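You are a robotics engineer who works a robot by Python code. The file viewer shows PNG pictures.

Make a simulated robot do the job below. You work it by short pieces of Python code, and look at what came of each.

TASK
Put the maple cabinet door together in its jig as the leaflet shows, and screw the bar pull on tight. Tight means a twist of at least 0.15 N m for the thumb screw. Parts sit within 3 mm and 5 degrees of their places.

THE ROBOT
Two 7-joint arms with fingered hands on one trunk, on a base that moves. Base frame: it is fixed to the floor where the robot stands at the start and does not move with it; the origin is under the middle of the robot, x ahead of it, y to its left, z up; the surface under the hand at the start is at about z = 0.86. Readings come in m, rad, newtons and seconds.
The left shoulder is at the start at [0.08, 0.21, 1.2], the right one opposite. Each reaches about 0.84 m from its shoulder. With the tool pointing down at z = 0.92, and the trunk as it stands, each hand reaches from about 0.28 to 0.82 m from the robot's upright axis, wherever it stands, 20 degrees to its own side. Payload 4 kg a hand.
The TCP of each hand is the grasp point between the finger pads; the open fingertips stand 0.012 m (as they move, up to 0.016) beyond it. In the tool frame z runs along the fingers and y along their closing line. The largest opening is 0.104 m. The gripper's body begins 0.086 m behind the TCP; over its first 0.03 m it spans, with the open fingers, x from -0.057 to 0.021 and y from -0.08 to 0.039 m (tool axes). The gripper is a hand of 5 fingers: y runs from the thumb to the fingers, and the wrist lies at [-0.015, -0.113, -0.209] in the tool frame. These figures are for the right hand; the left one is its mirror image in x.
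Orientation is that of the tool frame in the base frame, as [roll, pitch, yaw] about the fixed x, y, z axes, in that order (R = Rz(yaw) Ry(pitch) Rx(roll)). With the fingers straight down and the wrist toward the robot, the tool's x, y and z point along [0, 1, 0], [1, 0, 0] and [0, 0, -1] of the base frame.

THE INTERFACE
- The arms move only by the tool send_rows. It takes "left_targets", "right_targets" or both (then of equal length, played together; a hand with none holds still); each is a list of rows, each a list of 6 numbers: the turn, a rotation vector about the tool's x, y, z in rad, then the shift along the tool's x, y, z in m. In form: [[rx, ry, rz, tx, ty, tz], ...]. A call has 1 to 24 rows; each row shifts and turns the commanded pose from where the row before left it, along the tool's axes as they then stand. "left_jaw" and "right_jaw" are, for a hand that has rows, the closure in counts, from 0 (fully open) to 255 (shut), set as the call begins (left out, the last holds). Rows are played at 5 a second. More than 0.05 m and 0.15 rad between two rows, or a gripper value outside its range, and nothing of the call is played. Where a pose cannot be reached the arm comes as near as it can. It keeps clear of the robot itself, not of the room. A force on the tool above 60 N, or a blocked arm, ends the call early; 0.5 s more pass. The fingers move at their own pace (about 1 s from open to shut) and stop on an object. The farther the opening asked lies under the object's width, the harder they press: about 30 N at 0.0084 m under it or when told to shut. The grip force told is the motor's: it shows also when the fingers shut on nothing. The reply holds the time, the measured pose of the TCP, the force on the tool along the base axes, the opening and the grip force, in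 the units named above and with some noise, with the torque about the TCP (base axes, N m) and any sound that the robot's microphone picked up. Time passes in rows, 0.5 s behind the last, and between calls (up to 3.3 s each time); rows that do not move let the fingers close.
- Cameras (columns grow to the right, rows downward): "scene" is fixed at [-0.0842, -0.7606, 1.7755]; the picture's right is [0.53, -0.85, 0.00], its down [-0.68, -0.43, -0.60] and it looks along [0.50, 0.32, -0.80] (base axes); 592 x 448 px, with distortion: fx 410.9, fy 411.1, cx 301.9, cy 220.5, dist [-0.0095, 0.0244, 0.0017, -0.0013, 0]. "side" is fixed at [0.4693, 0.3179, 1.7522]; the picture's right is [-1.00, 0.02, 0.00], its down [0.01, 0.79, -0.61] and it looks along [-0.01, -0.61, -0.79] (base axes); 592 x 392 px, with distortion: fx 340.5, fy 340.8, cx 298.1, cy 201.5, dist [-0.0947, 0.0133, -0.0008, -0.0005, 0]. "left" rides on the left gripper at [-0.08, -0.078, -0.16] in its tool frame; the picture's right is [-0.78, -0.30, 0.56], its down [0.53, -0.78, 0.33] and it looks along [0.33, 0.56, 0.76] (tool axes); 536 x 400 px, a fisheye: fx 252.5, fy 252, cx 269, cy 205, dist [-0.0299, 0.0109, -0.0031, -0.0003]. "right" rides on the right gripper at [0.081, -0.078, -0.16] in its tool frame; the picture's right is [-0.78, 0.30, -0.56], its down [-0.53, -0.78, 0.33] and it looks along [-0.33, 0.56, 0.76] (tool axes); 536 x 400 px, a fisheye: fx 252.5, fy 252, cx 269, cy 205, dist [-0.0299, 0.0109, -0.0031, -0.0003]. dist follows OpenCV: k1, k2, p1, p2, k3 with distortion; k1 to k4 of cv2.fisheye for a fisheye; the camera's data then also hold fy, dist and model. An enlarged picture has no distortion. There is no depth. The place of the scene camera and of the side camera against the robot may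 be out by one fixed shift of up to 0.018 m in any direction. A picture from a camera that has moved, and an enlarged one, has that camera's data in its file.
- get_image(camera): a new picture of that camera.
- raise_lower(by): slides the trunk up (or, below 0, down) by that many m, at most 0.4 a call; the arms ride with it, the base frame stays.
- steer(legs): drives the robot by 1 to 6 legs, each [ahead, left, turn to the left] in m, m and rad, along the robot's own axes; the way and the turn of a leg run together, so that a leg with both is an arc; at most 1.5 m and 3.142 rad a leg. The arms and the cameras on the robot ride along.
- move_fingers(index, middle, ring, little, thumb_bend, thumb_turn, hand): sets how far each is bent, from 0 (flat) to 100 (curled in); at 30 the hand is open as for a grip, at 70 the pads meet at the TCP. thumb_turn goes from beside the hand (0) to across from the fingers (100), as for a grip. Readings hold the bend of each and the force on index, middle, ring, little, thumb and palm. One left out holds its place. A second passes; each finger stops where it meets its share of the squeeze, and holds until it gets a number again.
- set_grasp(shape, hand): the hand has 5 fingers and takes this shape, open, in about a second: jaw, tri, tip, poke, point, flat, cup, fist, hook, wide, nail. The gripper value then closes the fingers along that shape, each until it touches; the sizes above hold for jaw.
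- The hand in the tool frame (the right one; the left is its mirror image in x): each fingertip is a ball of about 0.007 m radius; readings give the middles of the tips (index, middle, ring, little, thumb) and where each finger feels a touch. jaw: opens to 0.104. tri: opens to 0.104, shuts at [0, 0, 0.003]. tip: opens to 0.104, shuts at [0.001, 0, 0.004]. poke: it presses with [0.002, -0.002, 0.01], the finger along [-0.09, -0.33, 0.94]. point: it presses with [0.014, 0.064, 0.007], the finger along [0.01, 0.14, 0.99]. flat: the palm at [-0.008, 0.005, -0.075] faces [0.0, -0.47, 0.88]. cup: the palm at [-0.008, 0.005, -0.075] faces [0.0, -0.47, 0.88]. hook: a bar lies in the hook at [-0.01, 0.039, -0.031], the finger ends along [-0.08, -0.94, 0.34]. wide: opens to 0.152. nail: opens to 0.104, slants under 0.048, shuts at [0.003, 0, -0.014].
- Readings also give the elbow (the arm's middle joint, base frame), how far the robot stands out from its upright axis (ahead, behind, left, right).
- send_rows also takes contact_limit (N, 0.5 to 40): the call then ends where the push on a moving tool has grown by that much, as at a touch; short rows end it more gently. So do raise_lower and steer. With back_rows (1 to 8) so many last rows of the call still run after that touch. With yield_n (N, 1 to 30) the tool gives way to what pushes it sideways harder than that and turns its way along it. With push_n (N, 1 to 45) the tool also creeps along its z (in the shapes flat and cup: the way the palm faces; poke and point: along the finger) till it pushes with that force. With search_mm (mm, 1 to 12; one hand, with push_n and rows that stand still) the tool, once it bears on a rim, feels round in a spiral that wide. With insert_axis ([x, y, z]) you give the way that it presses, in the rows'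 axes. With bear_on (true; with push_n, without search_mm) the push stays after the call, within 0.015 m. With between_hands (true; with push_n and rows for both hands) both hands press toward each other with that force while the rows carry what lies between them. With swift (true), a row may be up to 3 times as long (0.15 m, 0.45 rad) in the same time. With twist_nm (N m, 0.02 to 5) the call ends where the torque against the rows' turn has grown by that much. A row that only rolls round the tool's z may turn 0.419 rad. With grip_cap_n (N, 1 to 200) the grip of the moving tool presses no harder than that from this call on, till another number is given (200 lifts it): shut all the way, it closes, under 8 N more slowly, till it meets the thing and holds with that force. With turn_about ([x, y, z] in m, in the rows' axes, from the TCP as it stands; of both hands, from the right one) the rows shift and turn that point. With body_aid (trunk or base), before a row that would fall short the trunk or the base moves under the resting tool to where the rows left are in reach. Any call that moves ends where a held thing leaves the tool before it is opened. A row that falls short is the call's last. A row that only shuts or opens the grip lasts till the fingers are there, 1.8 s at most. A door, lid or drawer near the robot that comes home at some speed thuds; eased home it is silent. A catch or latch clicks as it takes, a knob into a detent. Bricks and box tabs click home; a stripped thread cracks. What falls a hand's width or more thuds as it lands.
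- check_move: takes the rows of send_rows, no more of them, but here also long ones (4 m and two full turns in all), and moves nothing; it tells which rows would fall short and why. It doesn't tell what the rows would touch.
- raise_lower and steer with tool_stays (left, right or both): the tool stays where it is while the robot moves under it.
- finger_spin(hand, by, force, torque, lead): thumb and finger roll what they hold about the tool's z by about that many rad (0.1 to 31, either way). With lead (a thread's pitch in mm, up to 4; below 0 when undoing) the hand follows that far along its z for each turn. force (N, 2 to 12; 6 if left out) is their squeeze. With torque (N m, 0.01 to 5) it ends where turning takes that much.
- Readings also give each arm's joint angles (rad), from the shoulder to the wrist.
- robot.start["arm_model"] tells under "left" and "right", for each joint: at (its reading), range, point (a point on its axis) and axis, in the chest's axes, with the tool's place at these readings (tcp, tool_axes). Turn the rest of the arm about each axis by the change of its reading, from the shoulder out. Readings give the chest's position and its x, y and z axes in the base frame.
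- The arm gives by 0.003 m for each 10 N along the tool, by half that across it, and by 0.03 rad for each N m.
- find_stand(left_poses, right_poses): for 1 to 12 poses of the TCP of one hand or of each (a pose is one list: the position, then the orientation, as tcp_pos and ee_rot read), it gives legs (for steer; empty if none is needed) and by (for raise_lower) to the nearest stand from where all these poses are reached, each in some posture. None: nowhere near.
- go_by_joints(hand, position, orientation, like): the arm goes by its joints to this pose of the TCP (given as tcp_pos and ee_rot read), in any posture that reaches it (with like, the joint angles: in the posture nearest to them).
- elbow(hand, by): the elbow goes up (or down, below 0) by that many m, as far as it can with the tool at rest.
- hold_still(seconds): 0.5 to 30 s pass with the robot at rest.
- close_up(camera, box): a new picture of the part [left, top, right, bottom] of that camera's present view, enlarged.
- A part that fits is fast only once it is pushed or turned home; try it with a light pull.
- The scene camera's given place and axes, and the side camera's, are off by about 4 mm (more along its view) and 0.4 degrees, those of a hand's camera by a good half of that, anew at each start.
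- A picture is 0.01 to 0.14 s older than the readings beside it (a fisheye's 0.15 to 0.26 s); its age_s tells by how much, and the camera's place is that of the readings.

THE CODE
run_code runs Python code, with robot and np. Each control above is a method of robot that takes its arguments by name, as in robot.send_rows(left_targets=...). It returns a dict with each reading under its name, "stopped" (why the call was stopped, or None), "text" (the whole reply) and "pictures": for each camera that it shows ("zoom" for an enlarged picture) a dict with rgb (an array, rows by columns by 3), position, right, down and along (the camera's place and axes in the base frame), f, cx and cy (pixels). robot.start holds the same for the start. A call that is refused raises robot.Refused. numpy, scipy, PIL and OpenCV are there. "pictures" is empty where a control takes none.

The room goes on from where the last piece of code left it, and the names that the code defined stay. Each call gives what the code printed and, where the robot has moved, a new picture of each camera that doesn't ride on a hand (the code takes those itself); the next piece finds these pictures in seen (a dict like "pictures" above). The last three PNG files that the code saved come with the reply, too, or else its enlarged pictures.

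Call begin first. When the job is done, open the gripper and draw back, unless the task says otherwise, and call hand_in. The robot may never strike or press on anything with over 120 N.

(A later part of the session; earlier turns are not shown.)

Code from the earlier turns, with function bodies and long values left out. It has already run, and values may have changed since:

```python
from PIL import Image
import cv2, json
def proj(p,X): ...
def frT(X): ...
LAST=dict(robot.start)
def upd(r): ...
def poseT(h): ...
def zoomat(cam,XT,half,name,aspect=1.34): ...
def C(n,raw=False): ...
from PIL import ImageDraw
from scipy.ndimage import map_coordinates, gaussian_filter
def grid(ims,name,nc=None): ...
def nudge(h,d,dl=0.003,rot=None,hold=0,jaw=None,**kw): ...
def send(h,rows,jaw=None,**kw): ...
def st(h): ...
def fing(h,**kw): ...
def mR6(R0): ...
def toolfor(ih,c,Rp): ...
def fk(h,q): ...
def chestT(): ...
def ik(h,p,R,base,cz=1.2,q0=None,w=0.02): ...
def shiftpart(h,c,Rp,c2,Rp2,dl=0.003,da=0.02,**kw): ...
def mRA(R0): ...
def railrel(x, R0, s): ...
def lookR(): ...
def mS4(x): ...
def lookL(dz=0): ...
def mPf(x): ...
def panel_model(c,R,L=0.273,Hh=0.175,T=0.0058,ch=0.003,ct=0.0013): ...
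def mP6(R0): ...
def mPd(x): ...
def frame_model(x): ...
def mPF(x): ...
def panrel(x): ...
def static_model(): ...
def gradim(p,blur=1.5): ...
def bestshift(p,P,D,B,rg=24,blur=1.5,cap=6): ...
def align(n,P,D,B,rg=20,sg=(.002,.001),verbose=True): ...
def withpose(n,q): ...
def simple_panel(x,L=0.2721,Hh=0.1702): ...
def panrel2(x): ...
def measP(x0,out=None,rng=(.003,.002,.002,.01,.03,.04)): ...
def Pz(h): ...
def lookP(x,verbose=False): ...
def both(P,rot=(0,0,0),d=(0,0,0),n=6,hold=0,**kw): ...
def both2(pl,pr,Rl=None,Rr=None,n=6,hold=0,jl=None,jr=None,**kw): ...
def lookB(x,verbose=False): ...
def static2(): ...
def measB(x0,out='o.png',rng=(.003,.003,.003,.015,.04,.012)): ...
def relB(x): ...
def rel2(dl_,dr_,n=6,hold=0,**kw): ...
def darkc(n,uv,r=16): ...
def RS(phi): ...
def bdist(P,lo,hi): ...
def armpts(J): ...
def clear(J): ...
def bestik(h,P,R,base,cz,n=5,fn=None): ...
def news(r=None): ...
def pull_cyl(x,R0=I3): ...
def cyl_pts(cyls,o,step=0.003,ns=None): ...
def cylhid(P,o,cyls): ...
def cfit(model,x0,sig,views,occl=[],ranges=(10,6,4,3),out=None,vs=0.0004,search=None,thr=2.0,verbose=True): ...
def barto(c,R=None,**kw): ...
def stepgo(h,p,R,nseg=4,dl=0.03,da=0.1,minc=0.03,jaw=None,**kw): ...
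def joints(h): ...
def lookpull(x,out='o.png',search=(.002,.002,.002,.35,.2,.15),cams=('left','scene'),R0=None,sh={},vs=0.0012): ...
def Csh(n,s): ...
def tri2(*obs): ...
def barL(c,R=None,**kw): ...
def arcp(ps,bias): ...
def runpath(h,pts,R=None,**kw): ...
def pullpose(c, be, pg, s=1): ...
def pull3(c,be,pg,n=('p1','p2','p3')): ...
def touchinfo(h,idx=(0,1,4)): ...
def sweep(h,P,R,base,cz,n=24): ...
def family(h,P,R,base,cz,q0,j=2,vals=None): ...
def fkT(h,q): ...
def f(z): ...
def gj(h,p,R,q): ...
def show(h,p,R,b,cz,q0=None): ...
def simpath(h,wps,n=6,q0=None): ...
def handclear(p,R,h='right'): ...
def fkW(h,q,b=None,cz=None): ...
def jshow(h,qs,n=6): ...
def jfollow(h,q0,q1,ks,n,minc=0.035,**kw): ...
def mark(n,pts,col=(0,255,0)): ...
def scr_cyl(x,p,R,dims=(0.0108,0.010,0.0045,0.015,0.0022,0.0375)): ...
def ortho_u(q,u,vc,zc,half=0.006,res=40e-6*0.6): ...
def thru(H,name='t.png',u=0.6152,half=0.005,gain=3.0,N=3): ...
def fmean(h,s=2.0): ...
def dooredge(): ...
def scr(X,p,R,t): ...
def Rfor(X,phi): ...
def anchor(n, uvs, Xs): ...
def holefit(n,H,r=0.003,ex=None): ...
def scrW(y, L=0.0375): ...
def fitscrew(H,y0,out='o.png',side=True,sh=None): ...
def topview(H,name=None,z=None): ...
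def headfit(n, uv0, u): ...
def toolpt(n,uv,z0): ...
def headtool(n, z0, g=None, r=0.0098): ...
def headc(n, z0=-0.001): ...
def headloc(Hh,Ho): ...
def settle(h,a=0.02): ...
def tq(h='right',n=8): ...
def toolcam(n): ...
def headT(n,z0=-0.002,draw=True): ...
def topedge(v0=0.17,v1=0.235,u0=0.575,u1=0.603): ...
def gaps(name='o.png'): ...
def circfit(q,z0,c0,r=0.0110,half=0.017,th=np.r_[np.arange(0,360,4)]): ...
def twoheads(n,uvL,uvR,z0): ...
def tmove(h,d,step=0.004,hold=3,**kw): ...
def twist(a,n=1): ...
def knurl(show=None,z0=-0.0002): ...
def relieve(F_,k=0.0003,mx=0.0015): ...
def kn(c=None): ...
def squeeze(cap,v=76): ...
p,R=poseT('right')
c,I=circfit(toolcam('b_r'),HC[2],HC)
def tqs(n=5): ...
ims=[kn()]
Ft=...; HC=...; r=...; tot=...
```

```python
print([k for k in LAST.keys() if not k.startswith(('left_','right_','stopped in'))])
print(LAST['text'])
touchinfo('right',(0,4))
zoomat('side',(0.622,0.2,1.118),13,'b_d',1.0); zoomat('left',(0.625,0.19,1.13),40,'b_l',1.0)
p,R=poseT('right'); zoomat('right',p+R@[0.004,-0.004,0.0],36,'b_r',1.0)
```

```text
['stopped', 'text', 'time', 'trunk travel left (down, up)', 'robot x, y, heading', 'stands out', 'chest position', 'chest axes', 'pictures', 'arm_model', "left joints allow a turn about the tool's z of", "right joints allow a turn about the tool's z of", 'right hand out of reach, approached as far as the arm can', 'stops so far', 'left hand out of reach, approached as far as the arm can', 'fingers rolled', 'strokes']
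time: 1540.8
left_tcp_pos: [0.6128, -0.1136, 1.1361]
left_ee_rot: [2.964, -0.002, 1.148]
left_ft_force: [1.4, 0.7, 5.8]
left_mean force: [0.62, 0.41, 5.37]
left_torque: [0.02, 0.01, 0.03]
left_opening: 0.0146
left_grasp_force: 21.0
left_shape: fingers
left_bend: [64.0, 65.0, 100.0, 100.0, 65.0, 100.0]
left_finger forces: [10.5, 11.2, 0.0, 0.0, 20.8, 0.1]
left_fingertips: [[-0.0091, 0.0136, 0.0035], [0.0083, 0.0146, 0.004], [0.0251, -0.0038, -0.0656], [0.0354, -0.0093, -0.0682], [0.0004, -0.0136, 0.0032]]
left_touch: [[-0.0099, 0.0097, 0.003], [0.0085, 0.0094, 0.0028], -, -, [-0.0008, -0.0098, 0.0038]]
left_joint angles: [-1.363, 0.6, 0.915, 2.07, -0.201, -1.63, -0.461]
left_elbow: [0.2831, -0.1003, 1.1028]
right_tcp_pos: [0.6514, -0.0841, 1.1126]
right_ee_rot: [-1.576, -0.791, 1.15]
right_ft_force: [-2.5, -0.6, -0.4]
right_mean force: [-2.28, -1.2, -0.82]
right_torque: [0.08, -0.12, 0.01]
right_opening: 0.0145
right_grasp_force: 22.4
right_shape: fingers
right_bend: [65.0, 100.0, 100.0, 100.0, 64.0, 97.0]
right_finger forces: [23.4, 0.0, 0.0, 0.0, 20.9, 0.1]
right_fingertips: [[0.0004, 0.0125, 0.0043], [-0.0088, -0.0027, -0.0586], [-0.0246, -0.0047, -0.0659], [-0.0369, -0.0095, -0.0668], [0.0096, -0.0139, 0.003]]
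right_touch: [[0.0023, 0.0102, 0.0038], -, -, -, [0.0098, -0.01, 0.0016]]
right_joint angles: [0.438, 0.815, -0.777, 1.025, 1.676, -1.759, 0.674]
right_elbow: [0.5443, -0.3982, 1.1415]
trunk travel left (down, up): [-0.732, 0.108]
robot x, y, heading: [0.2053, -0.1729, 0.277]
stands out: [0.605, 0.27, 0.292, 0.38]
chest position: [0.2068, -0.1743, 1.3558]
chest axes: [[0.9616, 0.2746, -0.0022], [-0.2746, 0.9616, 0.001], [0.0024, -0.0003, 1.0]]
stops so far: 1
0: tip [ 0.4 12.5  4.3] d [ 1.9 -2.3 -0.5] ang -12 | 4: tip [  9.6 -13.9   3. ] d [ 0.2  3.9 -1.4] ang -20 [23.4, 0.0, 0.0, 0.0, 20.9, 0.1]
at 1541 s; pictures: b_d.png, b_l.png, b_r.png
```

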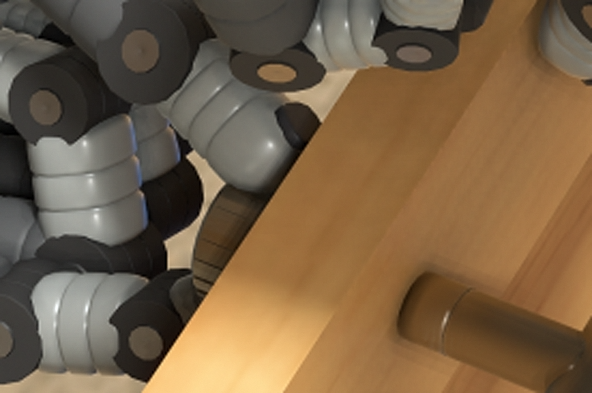

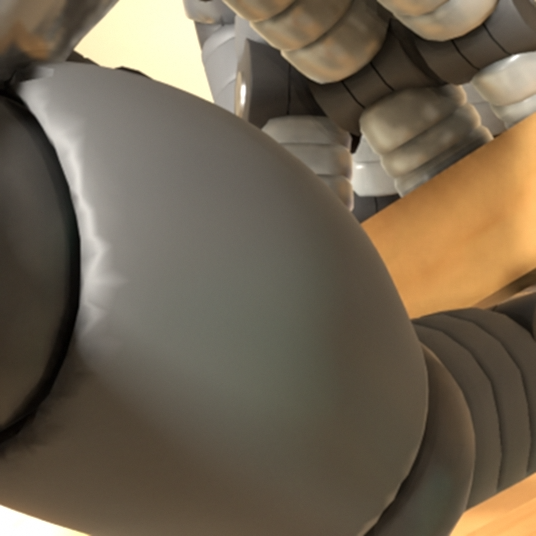

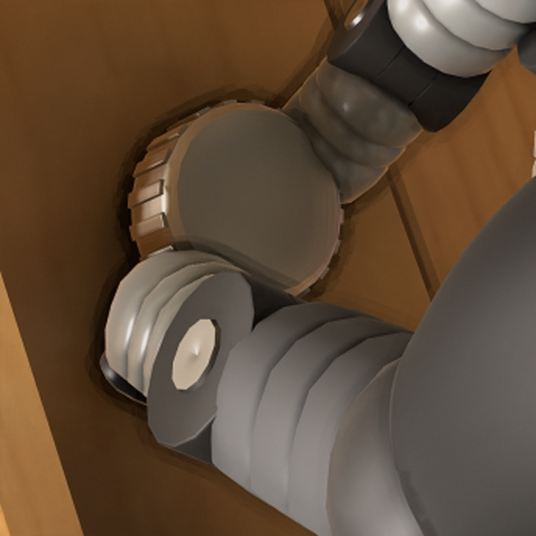

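```python
def phase(c0,z0=-0.0012,plot=False):
    p,R=poseT('right'); zoomat('right',p+R@[c0[0],c0[1],0.003],26,'k_r',1.0); q=toolcam('k_r')
    res=5e-5; n=760; gg=(np.arange(n)-n/2+.5)*res; XX,YY=np.meshgrid(c0[0]+gg,c0[1]-gg)
    uv=proj(q,np.c_[XX.ravel(),YY.ravel(),np.full(XX.size,z0)]).reshape(n,n,2).astype(np.float32)
    im=cv2.remap(np.asarray(q['rgb']),uv[...,0],uv[...,1],cv2.INTER_CUBIC).astype(np.float32); g=cv2.GaussianBlur(im,(0,0),3); lum=g.mean(2); sat=(g[...,0]-g[...,2])/(g[...,0]+1)
    th1=np.radians(np.arange(140,222,2)); th2=np.radians(np.arange(42,66,2)); th3=np.radians(np.arange(-20,30,2)); rr=0.0110/res
    def sc(x_,y_):
        s=0
        for th in(th1,th2):
            s+=(map_coordinates(sat,[y_-(rr+9)*np.sin(th),x_+(rr+9)*np.cos(th)],order=1)-map_coordinates(sat,[y_-(rr-12)*np.sin(th),x_+(rr-12)*np.cos(th)],order=1)).sum()
        return s
    s,x0,y0=max((sc(x_,y_),x_,y_) for x_ in range(n//2-70,n//2+70,3) for y_ in range(n//2-70,n//2+70,3))
    s,x0,y0=max((sc(x_,y_),x_,y_) for x_ in range(x0-3,x0+4) for y_ in range(y0-3,y0+4))
    c=np.array([c0[0]+(x0-n/2+.5)*res,c0[1]-(y0-n/2+.5)*res,z0]); phi=np.arctan2(-R[2,1],R[1,1])
    # near side ribs and far side silhouette
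    a=np.radians(np.arange(-45,12,0.25)); zz=z0+np.arange(0.0015,0.0065,0.0002); A,Zz=np.meshgrid(a,zz)
    uv=proj(q,np.c_[c[0]+0.0111*np.cos(A.ravel()),c[1]+0.0111*np.sin(A.ravel()),Zz.ravel()]); G_=np.asarray(q['rgb']).astype(float).mean(2)
    near=map_coordinates(G_,[uv[:,1],uv[:,0]],order=1).reshape(A.shape).mean(0)
    b=np.radians(np.arange(140,222,0.25)); far=np.mean([map_coordinates(cv2.GaussianBlur(im,(0,0),1).mean(2),[y0-(rr+d)*np.sin(b),x0+(rr+d)*np.cos(b)],order=1) for d in range(-6,5)],0)
    out=[]
    for ang,sig in((a,near),(b,far)):
        sig=sig-gaussian_filter(sig,40); w=np.hanning(len(sig)); z=(sig*w*np.exp(-1j*22*(ang+phi))).sum(); out.append(np.degrees(-np.angle(z)/22)%(360/22))
        if plot: print([(k,int(abs((sig*w*np.exp(-1j*k*ang)).sum()))) for k in range(19,27)])
    I=Image.fromarray(np.clip(cv2.warpAffine(im,cv2.getRotationMatrix2D((x0,y0),np.degrees(phi),1.0)+np.array([[0,0,n/2-x0],[0,0,n/2-y0]]),(n,n))*1.6,0,255).astype(np.uint8)); d=ImageDraw.Draw(I); d.ellipse([n/2-rr,n/2-rr,n/2+rr,n/2+rr],outline=(0,255,0)); d.line([0,n/2,n,n/2],fill=(0,255,0))
    return c,np.round(out,1),I.crop((100,100,660,660))
c,ph,I0=phase(HC,plot=True); print(c,ph); M_,Ft=tqs(4)
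r=upd(robot.move_fingers(hand='right',index=57,thumb_bend=58)); news(r); print(fmean('right',1),LAST['right_finger forces'])
c,ph,I1=phase(c,plot=True); print(c,ph); grid([I0,I1],'o.png')
```

```text
[(19, 522), (20, 573), (21, 607), (22, 623), (23, 626), (24, 617), (25, 603), (26, 589)]
[(19, 1286), (20, 1233), (21, 1119), (22, 958), (23, 771), (24, 578), (25, 403), (26, 264)]
[ 0.0075  0.0011 -0.0012] [15.8  9.4]
M [ 0.126 -0.102 -0.002] +- [0.008 0.012 0.004] F [-1.4  -2.04 -0.96] Fleft [0.51 0.81 5.6 ] [23.5, 0.0, 0.1, 0.0, 20.6, 0.0]
   F tool [-2.1 -0.8  1.4] tips [0.0004, 0.0125, 0.0043] [0.0096, -0.0139, 0.003] turn 96.0
(array([-0.02, -0.1 ,  5.21]), array([-0.01, -0.19,  0.12])) [0.0, 0.1, 0.0, 0.0, 0.1, 0.0]
[(19, 449), (20, 522), (21, 576), (22, 611), (23, 629), (24, 635), (25, 632), (26, 626)]
[(19, 1301), (20, 1263), (21, 1144), (22, 962), (23, 745), (24, 523), (25, 324), (26, 172)]
[ 0.0063  0.0014 -0.0012] [13.4  9.7]
at 1545 s; pictures: scene, side, k_r.png, o.png
```

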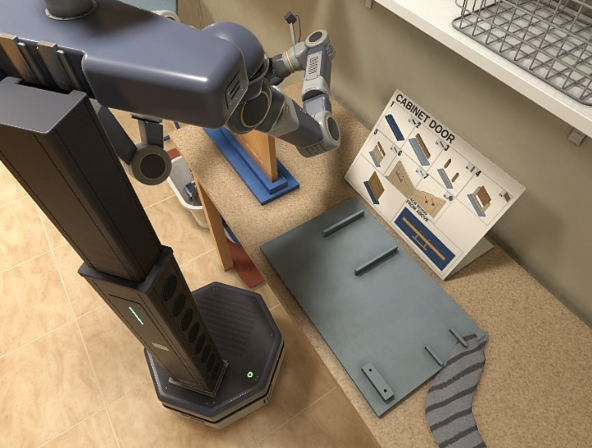

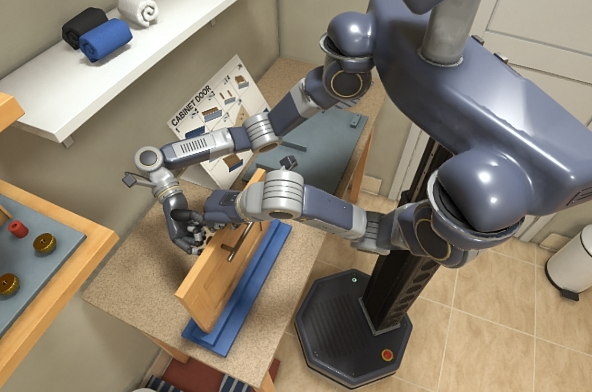

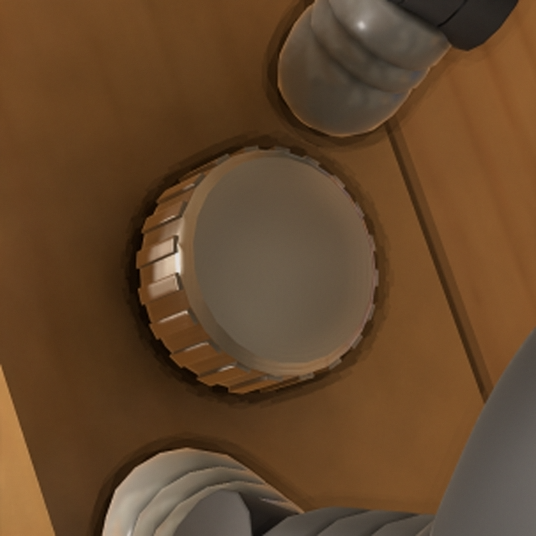

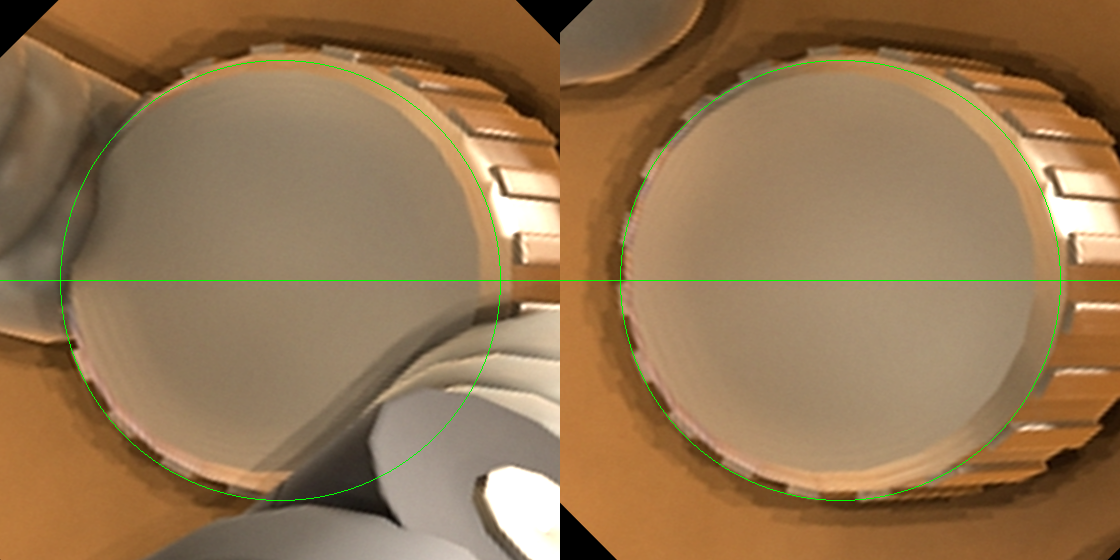

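```python
_upd0=upd
ODD=[]
def upd(r):
    for l in r['text'].split('\n'):
        if l and not any(l.startswith(k) for k in('time','left_','right_','trunk','robot x','stands','chest','left joints','right joints','stops so far')): ODD.append((r.get('time'),l))
    return _upd0(r)
def curphi():
    R=poseT('right')[1]; return np.degrees(np.arctan2(-R[2,1],R[1,1]))
def regrip(c,phi=26,cap=26,zt=-0.0010):
    # c: head centre in the tool frame now, fingers open
    a=np.radians(phi-curphi()); n=max(1,int(np.ceil(abs(a)/0.06)))
    r=send('right',[[0,0,a/n,0,0,0]]*n,turn_about=[float(c[0]),float(c[1]),0.0])
    r=tmove('right',(c[0]-0.0004,c[1]+0.0006,c[2]-zt),step=0.003,jaw=182,grip_cap_n=8); upd(robot.hold_still(seconds=0.6))
    p,R=poseT('right'); zoomat('right',p+R@[0,-0.004,0.0],42,'b_r',1.0); c,I=circfit(toolcam('b_r'),zt,np.array([0.0004,-0.0006,zt])); print('centre',c,'phi %.0f'%curphi(),'u',p[0].round(4))
    if np.linalg.norm(c[:2]-[0.0004,-0.0006])>0.0011:
        tmove('right',(c[0]-0.0004,c[1]+0.0006,0)); c=np.array([0.0004,-0.0006,zt])
    for cp in(8,cap): r=send('right',[[0.]*6]*7,jaw=255,grip_cap_n=cp)
    upd(robot.move_fingers(hand='right',little=100)); return c
def frame(c):
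    c,ph,I=phase(c,c[2]); return c,I
HC=regrip(c); M_,Ft=tqs(3); HC,I=frame(HC); ims=[I]
r=send('right',[[0,0,0.025,-0.0004,0,0]]*2+[[0.]*6]*2); M_,Ft=tqs(4); HC,I=frame(HC); ims.append(I)
r=upd(robot.move_fingers(hand='right',thumb_turn=98)); M_,Ft=tqs(4); HC,I=frame(HC); ims.append(I); print(HC,ODD)
grid(ims,'o.png',nc=3)
```

```text
centre [ 0.0002 -0.001  -0.001 ] phi 26 u 0.6288
M [ 0.001 -0.018  0.   ] +- [0.007 0.002 0.021] F [-0.35 -0.01  0.49] Fleft [0.49 0.22 4.94] [22.7, 0.1, 0.0, 0.1, 23.0, 0.0]
   F tool [ 0.4 -0.2  0.3] tips [-0.0006, 0.0137, 0.0026] [0.0001, -0.0157, 0.0015] turn 100.0
M [0.046 0.026 0.002] +- [0.005 0.007 0.002] F [-0.36  1.    3.51] Fleft [0.56 0.02 4.8 ] [23.3, 0.0, 0.0, 0.0, 23.8, 0.1]
   F tool [ 3.6 -0.8  0.4] tips [0.0017, 0.0135, 0.0033] [-0.0011, -0.0158, 0.0024] turn 100.0
M [0.189 0.001 0.018] +- [0.005 0.009 0.007] F [ 0.41 -0.63  0.05] Fleft [-0.5   0.24  5.17] [22.4, 0.0, 0.0, 0.0, 21.7, 0.1]
   F tool [-0.3 -0.6 -0.4] tips [0.002, 0.0133, 0.0026] [0.0041, -0.0171, 0.0037] turn 99.0
[ 0.0026 -0.0011 -0.001 ] []
at 1561 s; pictures: scene, side, b_r.png, k_r.png, o.png
```

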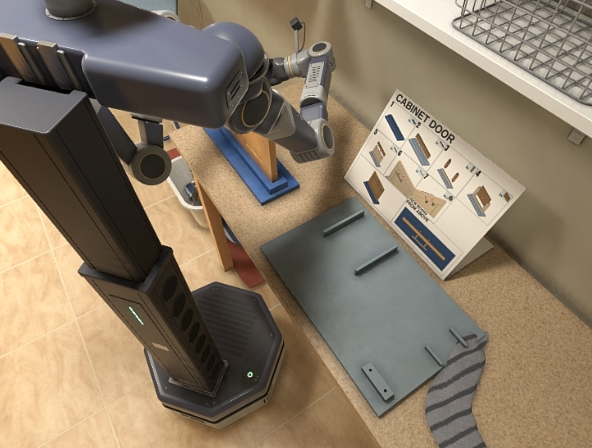

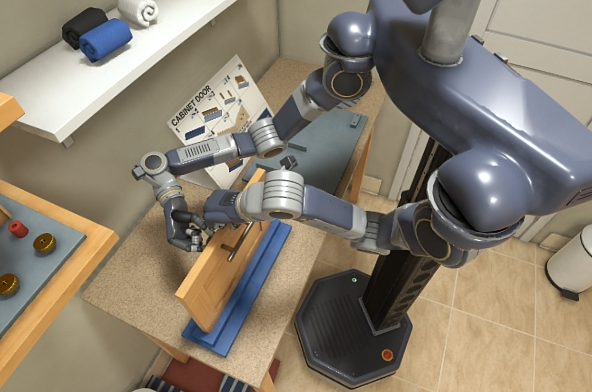

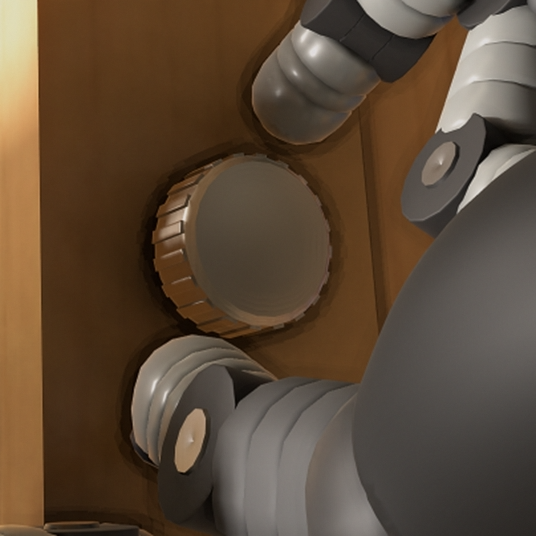

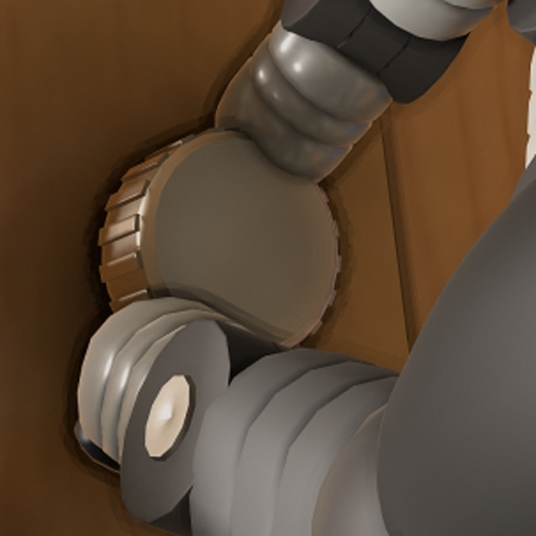

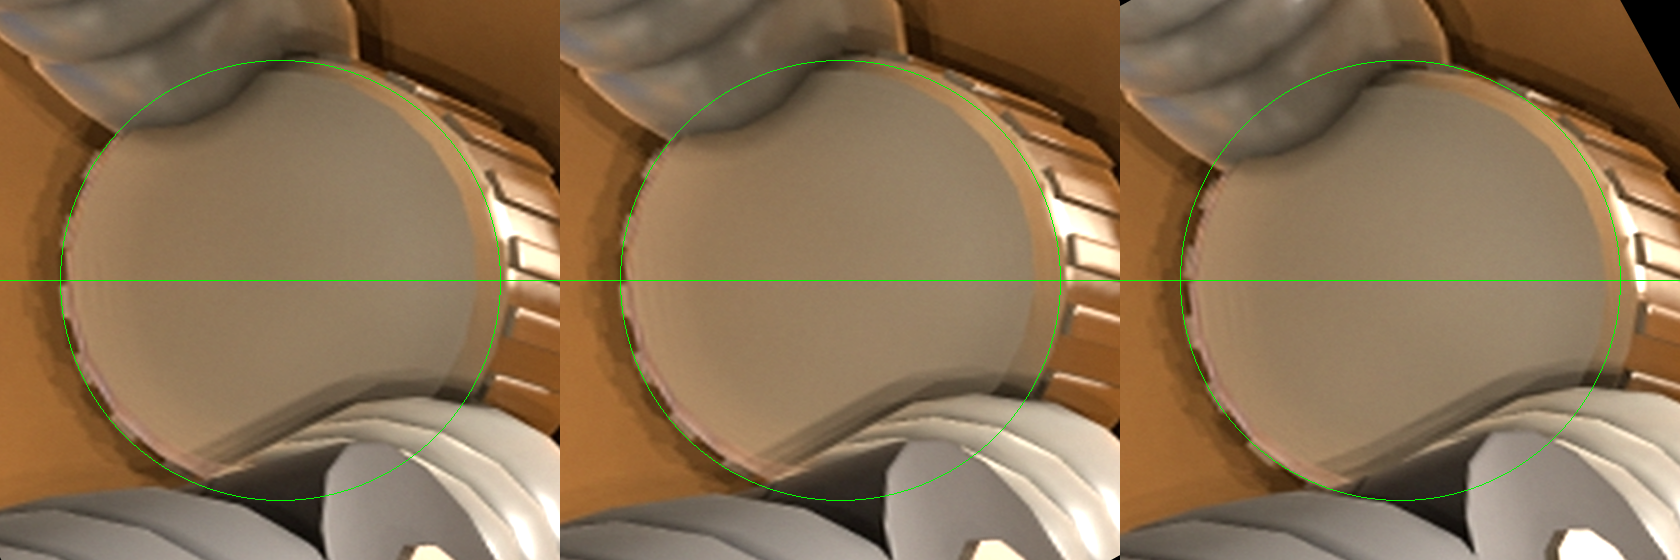

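```python
upd(robot.hold_still(seconds=6)); M_,Ft=tqs(6); ims=[ims[-1]]; _,I=frame(HC); ims.append(I)
for k in range(4):
    d=np.clip((Ft-np.array([0.5,0,0]))*[0.0002,0.0002,0],-0.001,0.001)
    r=send('right',[[0,0,0.015]+[float(a) for a in d/2]]*2+[[0.]*6]*2,turn_about=[float(HC[0]),float(HC[1]),0.0]); M_,Ft=tqs(5); _,I=frame(HC); ims.append(I)
    if M_[0]>0.235: break
print(ODD,topedge(0.25,0.31)); grid(ims,'o.png',nc=3)
```

```text
M [ 0.173 -0.006  0.003] +- [0.01  0.01  0.006] F [ 0.26 -1.04  0.12] Fleft [-0.5   0.28  5.24] [22.4, 0.1, 0.1, 0.1, 21.5, 0.1]
   F tool [-0.4 -1.  -0.3] tips [0.002, 0.0133, 0.0026] [0.0051, -0.0175, 0.0027] turn 99.0
M [ 0.198 -0.007  0.   ] +- [0.008 0.01  0.007] F [0.49 0.66 0.05] Fleft [-0.69 -0.52  5.11] [23.4, 0.1, 0.1, 0.0, 21.5, 0.1]
   F tool [ 0.4  0.5 -0.5] tips [0.002, 0.0133, 0.0026] [0.0051, -0.0175, 0.0027] turn 99.0
  >> stopped in row 4 (right hand): the held thing left the tool; the commanded pose is now the measured one
M [-0.002  0.004  0.002] +- [0.007 0.007 0.012] F [-0.27  4.64 -3.55] Fleft [-0.29 -2.8   1.64] [8.6, 0.0, 0.1, 0.0, 0.0, 0.0]
   F tool [-0.5  5.8  0.3] tips [0.0015, 0.0035, 0.0005] [0.0127, 0.0112, -0.0091] turn 99.0
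M [ 0.001 -0.002 -0.004] +- [0.008 0.008 0.005] F [-1.07  3.99 -2.43] Fleft [ 0.18 -2.54  1.4 ] [7.6, 0.1, 0.0, 0.1, 0.1, 0.0]
   F tool [0.2 4.7 1.1] tips [0.0013, 0.0024, -0.0003] [0.0127, 0.0112, -0.0091] turn 99.0
M [-0.016  0.002  0.004] +- [0.008 0.008 0.011] F [-1.29  3.73 -2.73] Fleft [ 0.36 -2.48  1.42] [7.1, 0.0, 0.0, 0.0, 0.1, 0.1]
   F tool [0.  4.6 1.3] tips [0.0013, 0.0024, -0.0003] [0.0127, 0.0112, -0.0091] turn 99.0
[(1574.8, 'stopped in row 4 (right hand): the held thing left the tool; the commanded pose is now the measured one')] 0.5967
at 1584 s; pictures: scene, side, k_r.png, e_d.png, o.png
```

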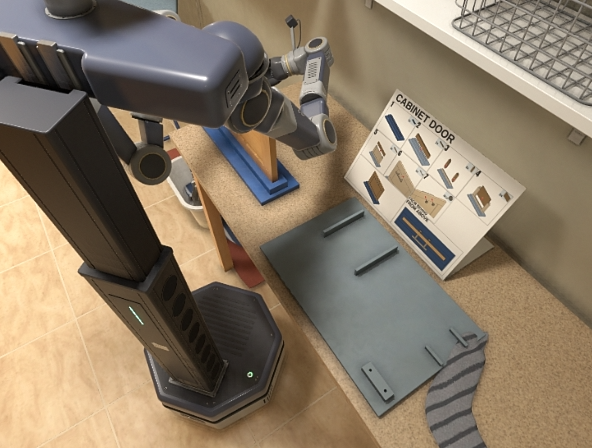

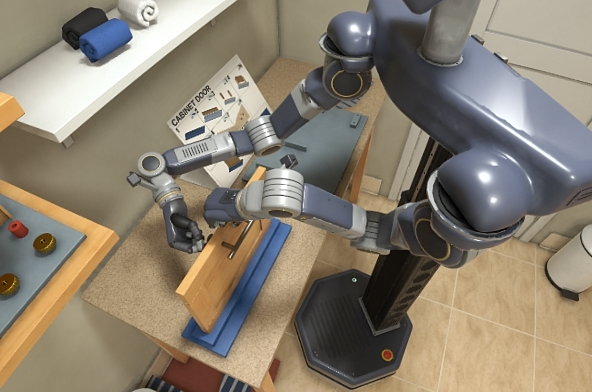

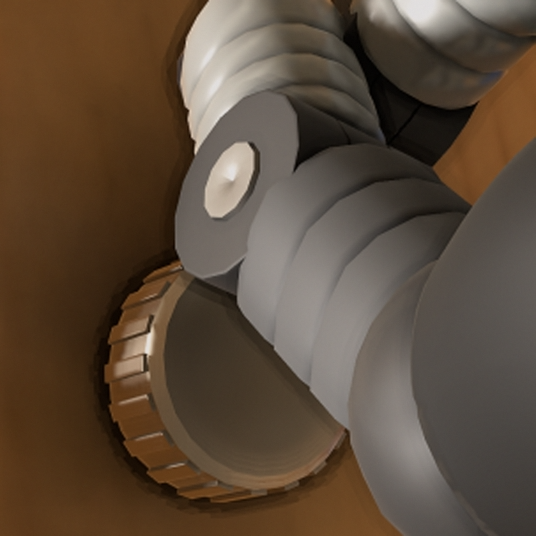

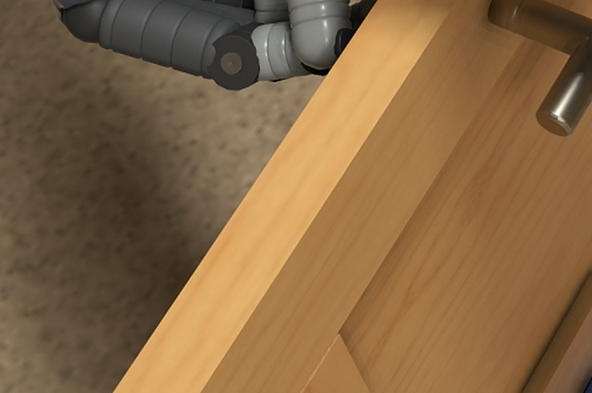

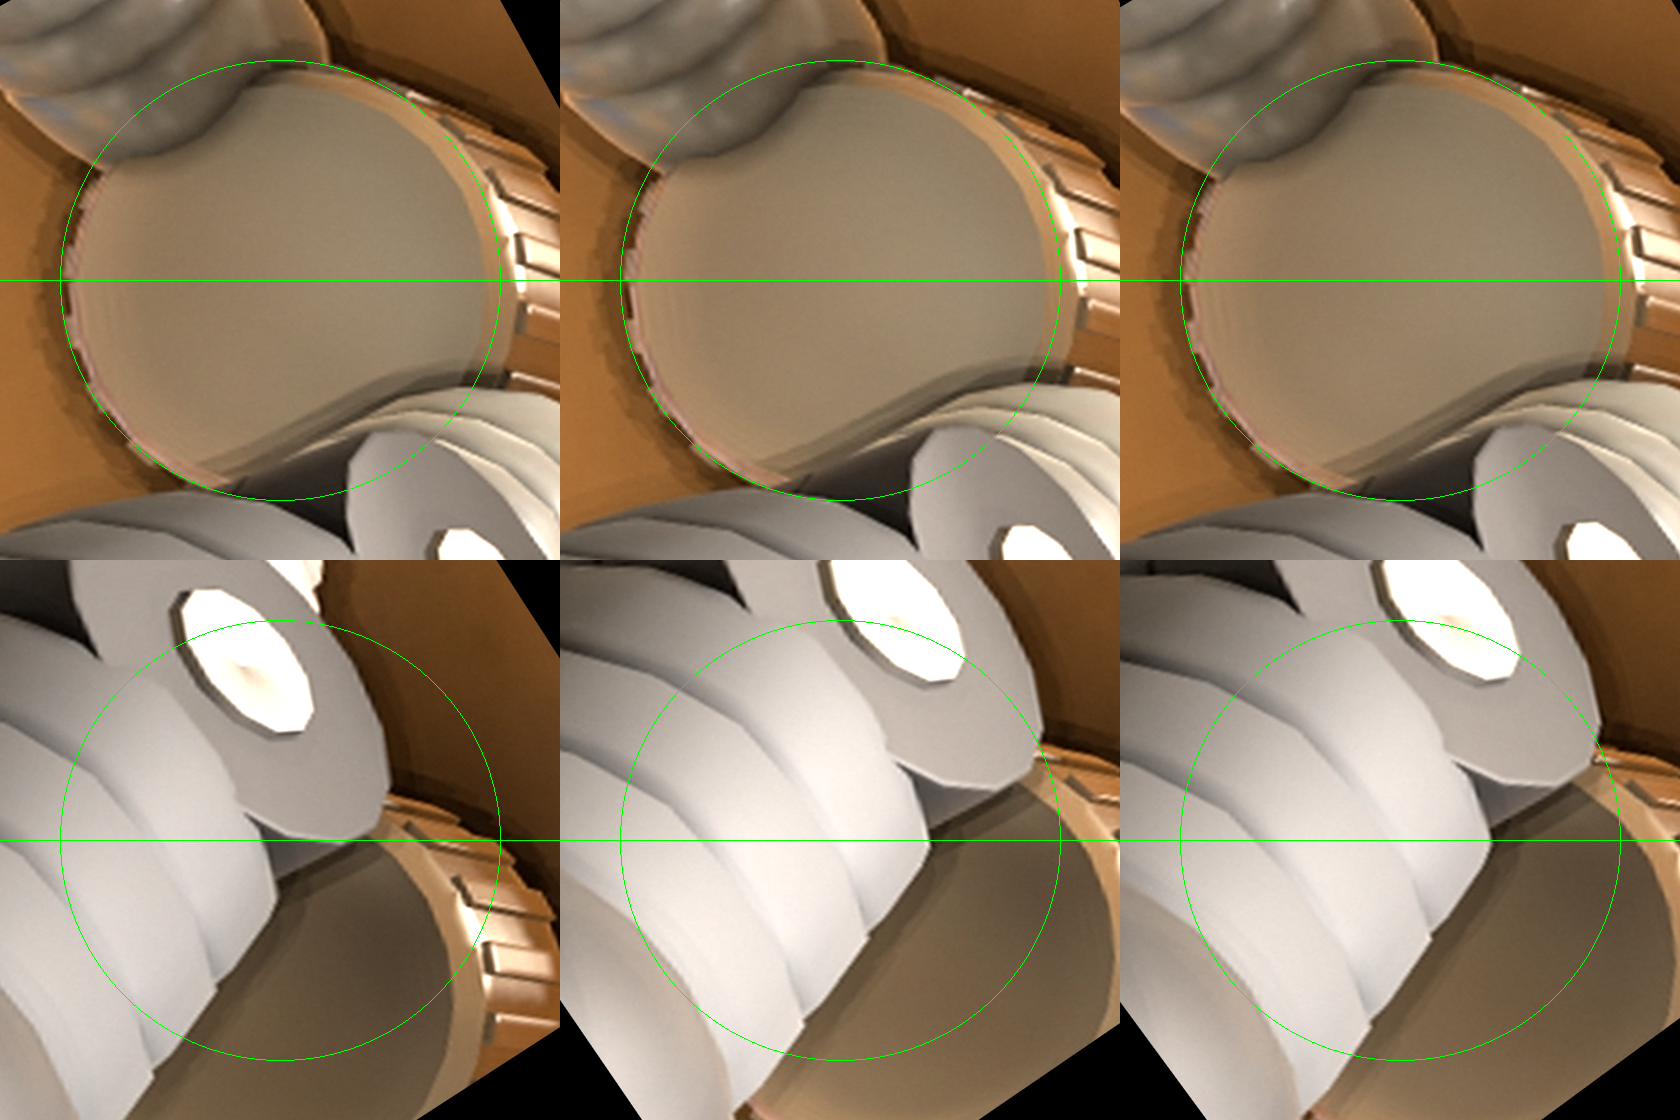

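```python
fing('right',index=56); print(fmean('right',1),topedge(0.25,0.31))
r=tmove('right',(0,0,-0.025),step=0.003,contact_limit=3); print(fmean('right',1),topedge(0.25,0.31))
r=send('right',[[0.]*6]*6,jaw=180,grip_cap_n=8); st('right'); st('left'); touchinfo('left')
zoomat('side',(0.597,0.31,1.09),20,'b_d3',1.0); zoomat('left',(0.597,0.0,1.09),40,'b_l1',1.0)
p,R=poseT('right'); zoomat('right',(0.615,0.158,1.12),130,'b_r',1.0)
```

```text
[57.0, 100.0, 100.0, 100.0, 83.0, 100.0] [[0.0058, 0.025, 0.003], [-0.0095, -0.002, -0.0592], [-0.0251, -0.0035, -0.0659], [-0.0362, -0.0101, -0.0662], [0.0107, 0.0156, -0.0116]] [0.0, 0.0, 0.1, 0.0, 0.0, 0.0] 0.003 0.0
(array([-0.38,  1.55,  0.17]), array([-0.07,  0.1 ,  0.04])) 0.59595
(array([-0.34,  1.67,  0.1 ]), array([-0.04,  0.13, -0.07])) 0.59595
R [0.6519 0.2023 1.1097] y [ 0.001  0.808 -0.59 ] z [-1.     0.004  0.003] F [-0.8 -0.5  0.4] M [ 0.04  0.02 -0.02] op 0.0311 g 0.0 [0.0, 0.0, 0.0, 0.1, 0.0, 0.1] 
L [0.6035 0.1457 1.1359] y [ 0.985 -0.004  0.175] z [ 0.175 -0.005 -0.985] F [0.5 1.6 0.8] M [0.   0.   0.05] op 0.0146 g 21.0 [10.1, 10.6, 0.0, 0.1, 21.0, 0.1] 
0: tip [-9.1 13.6  3.5] d [ 0.1 -4.1  0.2] ang 3 | 1: tip [ 8.9 14.2  4.1] d [-1.3 -4.6 -0.2] ang -2 | 4: tip [ -0.2 -14.4   3.4] d [-0.4  4.5  0.8] ang 10 [10.1, 10.6, 0.0, 0.1, 21.0, 0.1]
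at 1591 s; pictures: scene, side, b_d3.png, b_l1.png, b_r.png
```

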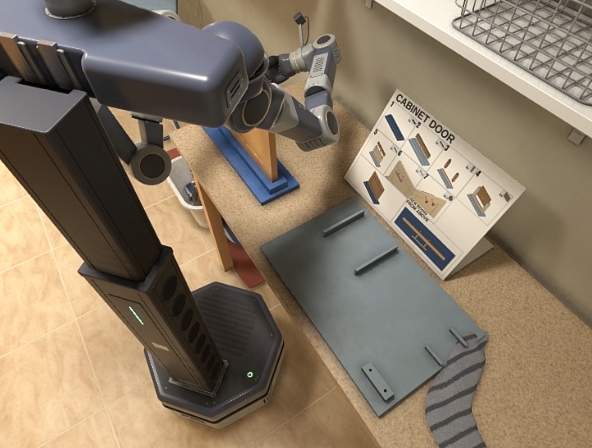

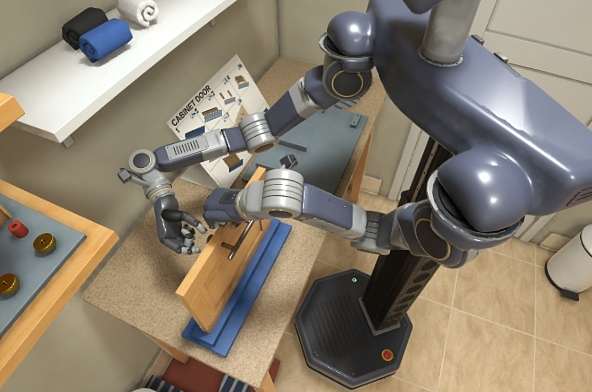

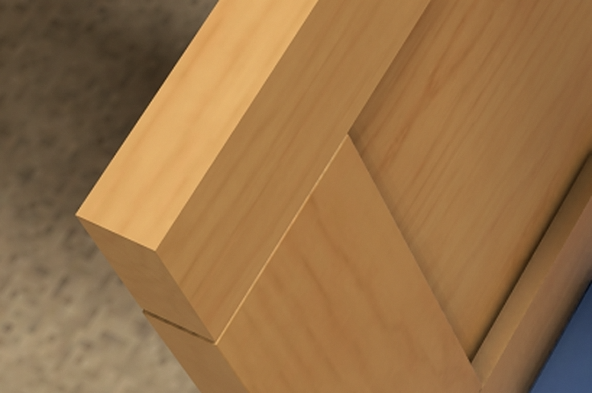

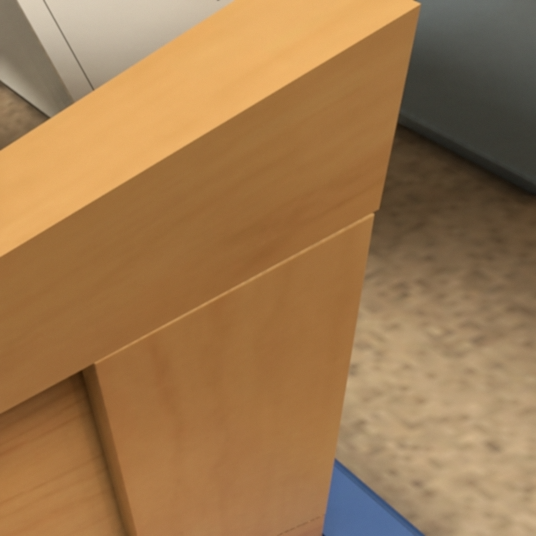

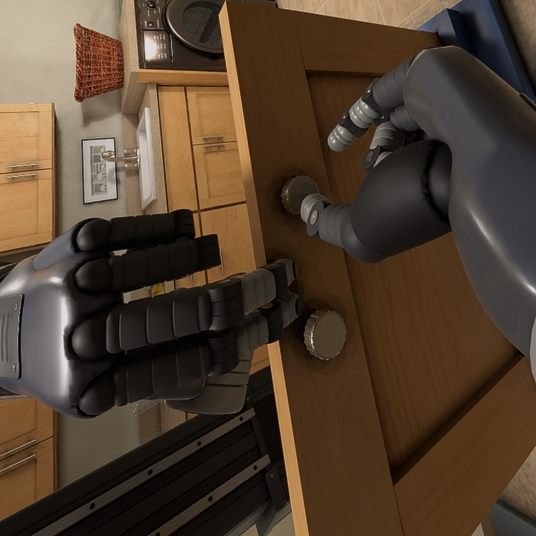

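```python
nudge('left',(0,0.002,-0.0005),dl=0.001,hold=2); print(fmean('left',1))
r=send('left',[[0.]*6]*6,jaw=180); print(fmean('left',1),topedge(0.25,0.31),LAST['left_finger forces'])
zoomat('side',(0.597,0.31,1.09),20,'b_d3',1.0); zoomat('left',(0.597,0.0,1.09),40,'b_l1',1.0); zoomat('scene',(0.605,-0.02,0.93),14,'b_s',1.0)
pts=[(u,0.336,z) for u in(0.596,0.615) for z in(1.1414,1.0914)]+[(0.596,0.286,1.0914),(0.596,0.286,0.9214)]
grid([mark('b_d3',pts),Image.open('b_l1.png'),mark('b_s',[(u,-0.023,z) for u in(0.596,0.615) for z in(0.9214,0.95)])],'o.png')
```

```text
(array([-0.26, -0.18, -0.07]), array([-0.07, -0.18, -0.12]))
(array([-0.12,  0.1 , -0.35]), array([-0.16,  0.06,  0.16])) 0.59677 [0.1, 0.1, 0.0, 0.0, 0.0, 0.0]
at 1597 s; pictures: scene, side, b_l1.png, b_s.png, o.png
```

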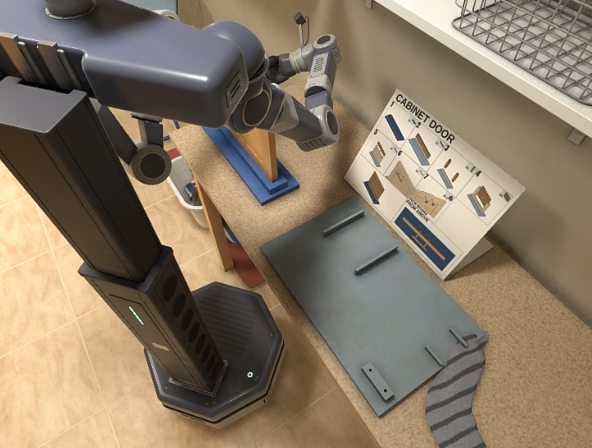

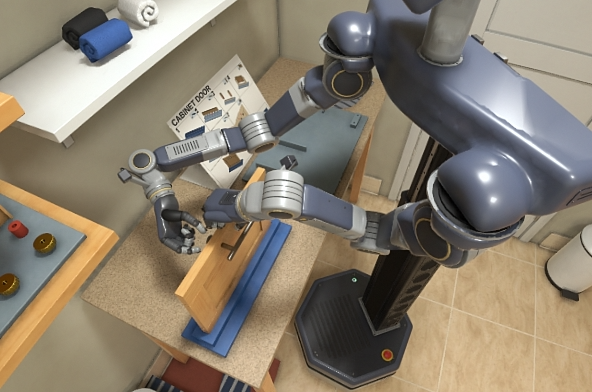

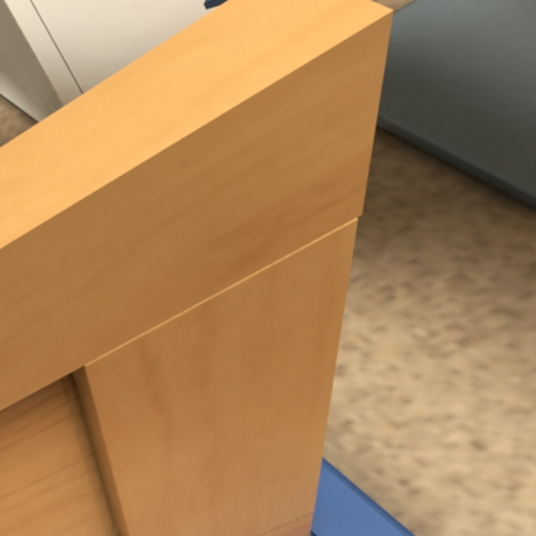

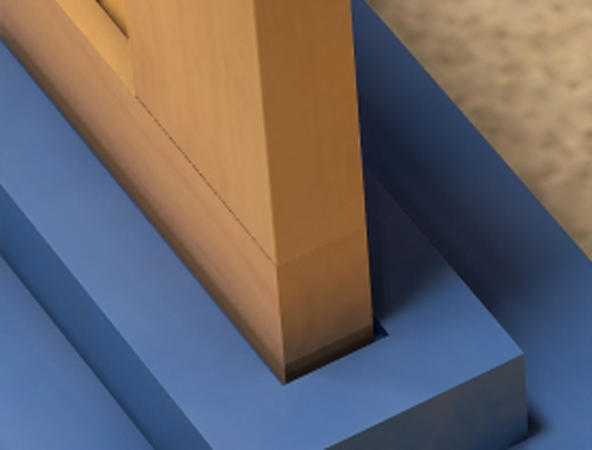

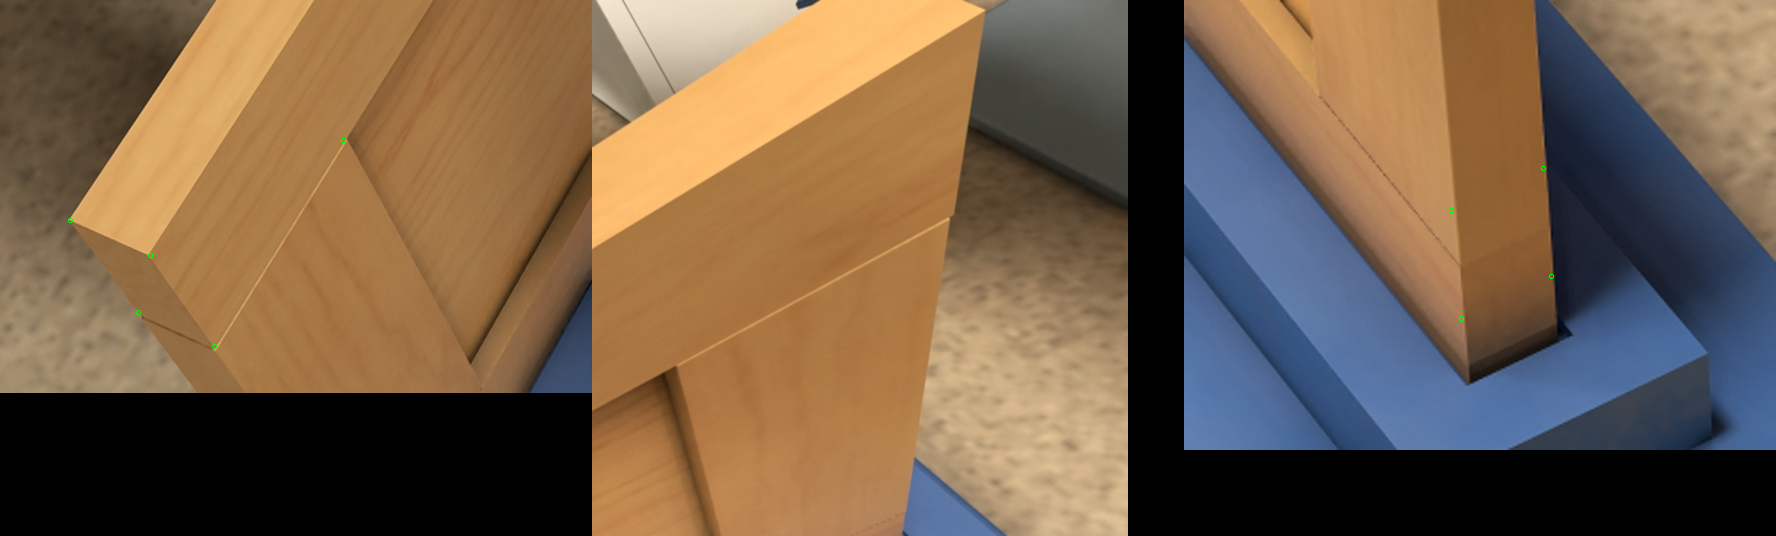

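```python
def clamp():
    for cap in(4,12,22): r=send('left',[[0.]*6]*7,jaw=255,grip_cap_n=cap)
    upd(robot.move_fingers(hand='left',little=100)); print(fmean('left',1),topedge(0.25,0.31))
    for k in range(5):
        fl,fr=fmean('left',1)
        if fl[2]>6: break
        nudge('left',(0,0,-0.0011),dl=0.002,hold=2)
    print(fmean('left',1),topedge(0.25,0.31)); touchinfo('left')
nudge('left',(0.0005,0.004,0.0008),dl=0.002,hold=2); st('left'); clamp()
p,R=poseT('right')
stepgo('right',(0.675,0.19,1.115),RS(28),nseg=2,dl=0.01,da=0.05,minc=0.025)
stepgo('right',(0.672,0.122,1.115),RS(26),nseg=3,dl=0.01,da=0.05,minc=0.025,jaw=182); upd(robot.hold_still(seconds=1))
p,R=poseT('right'); zoomat('right',(0.629,0.158,1.117),62,'b_r',1.0); print(proj(C('b_r'),np.array([frT((0.6295,0.1965,1.117)),frT((0.6295,0.1205,1.117))])))
```

```text
L [0.6037 0.152  1.1382] y [ 0.985 -0.007  0.175] z [ 0.175 -0.008 -0.985] F [-0.1 -0.4 -0.2] M [-0.   -0.01 -0.01] op 0.0289 g 0.0 [0.0, 0.0, 0.0, 0.0, 0.0, 0.0] 
(array([-0.04, -0.05, -0.1 ]), array([ 0.18,  0.08, -0.1 ])) 0.59452
(array([0.05, 1.12, 6.69]), array([-0.05, -0.19, -0.12])) 0.59527
0: tip [-8.3 13.3  4.2] d [-1.2 -4.8 -0.4] ang -5 | 1: tip [ 8.  12.6  3.8] d [ 0.2 -3.7 -0.2] ang -3 | 4: tip [  0.5 -14.8   3.6] d [-0.2  5.2  0.9] ang 10 [12.8, 12.0, 0.0, 0.0, 24.7, 0.0]
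r tcp [0.662 0.196 1.114] elbow [ 0.663 -0.131  1.151] wrist [0.867 0.091 1.165] clear 0.042 door
r tcp [0.678 0.191 1.115] elbow [ 0.667 -0.128  1.156] wrist [0.881 0.083 1.158] clear 0.046 door
r tcp [0.674 0.168 1.115] elbow [ 0.659 -0.145  1.144] wrist [0.879 0.059 1.156] clear 0.053 door
r tcp [0.675 0.144 1.114] elbow [ 0.652 -0.16   1.136] wrist [0.879 0.036 1.156] clear 0.062 door
r tcp [0.672 0.124 1.116] elbow [ 0.646 -0.177  1.128] wrist [0.876 0.015 1.156] clear 0.073 door
[[274.4325 109.4981]
 [281.8327 418.2801]]
at 1618 s; pictures: scene, side, e_d.png, b_r.png
```

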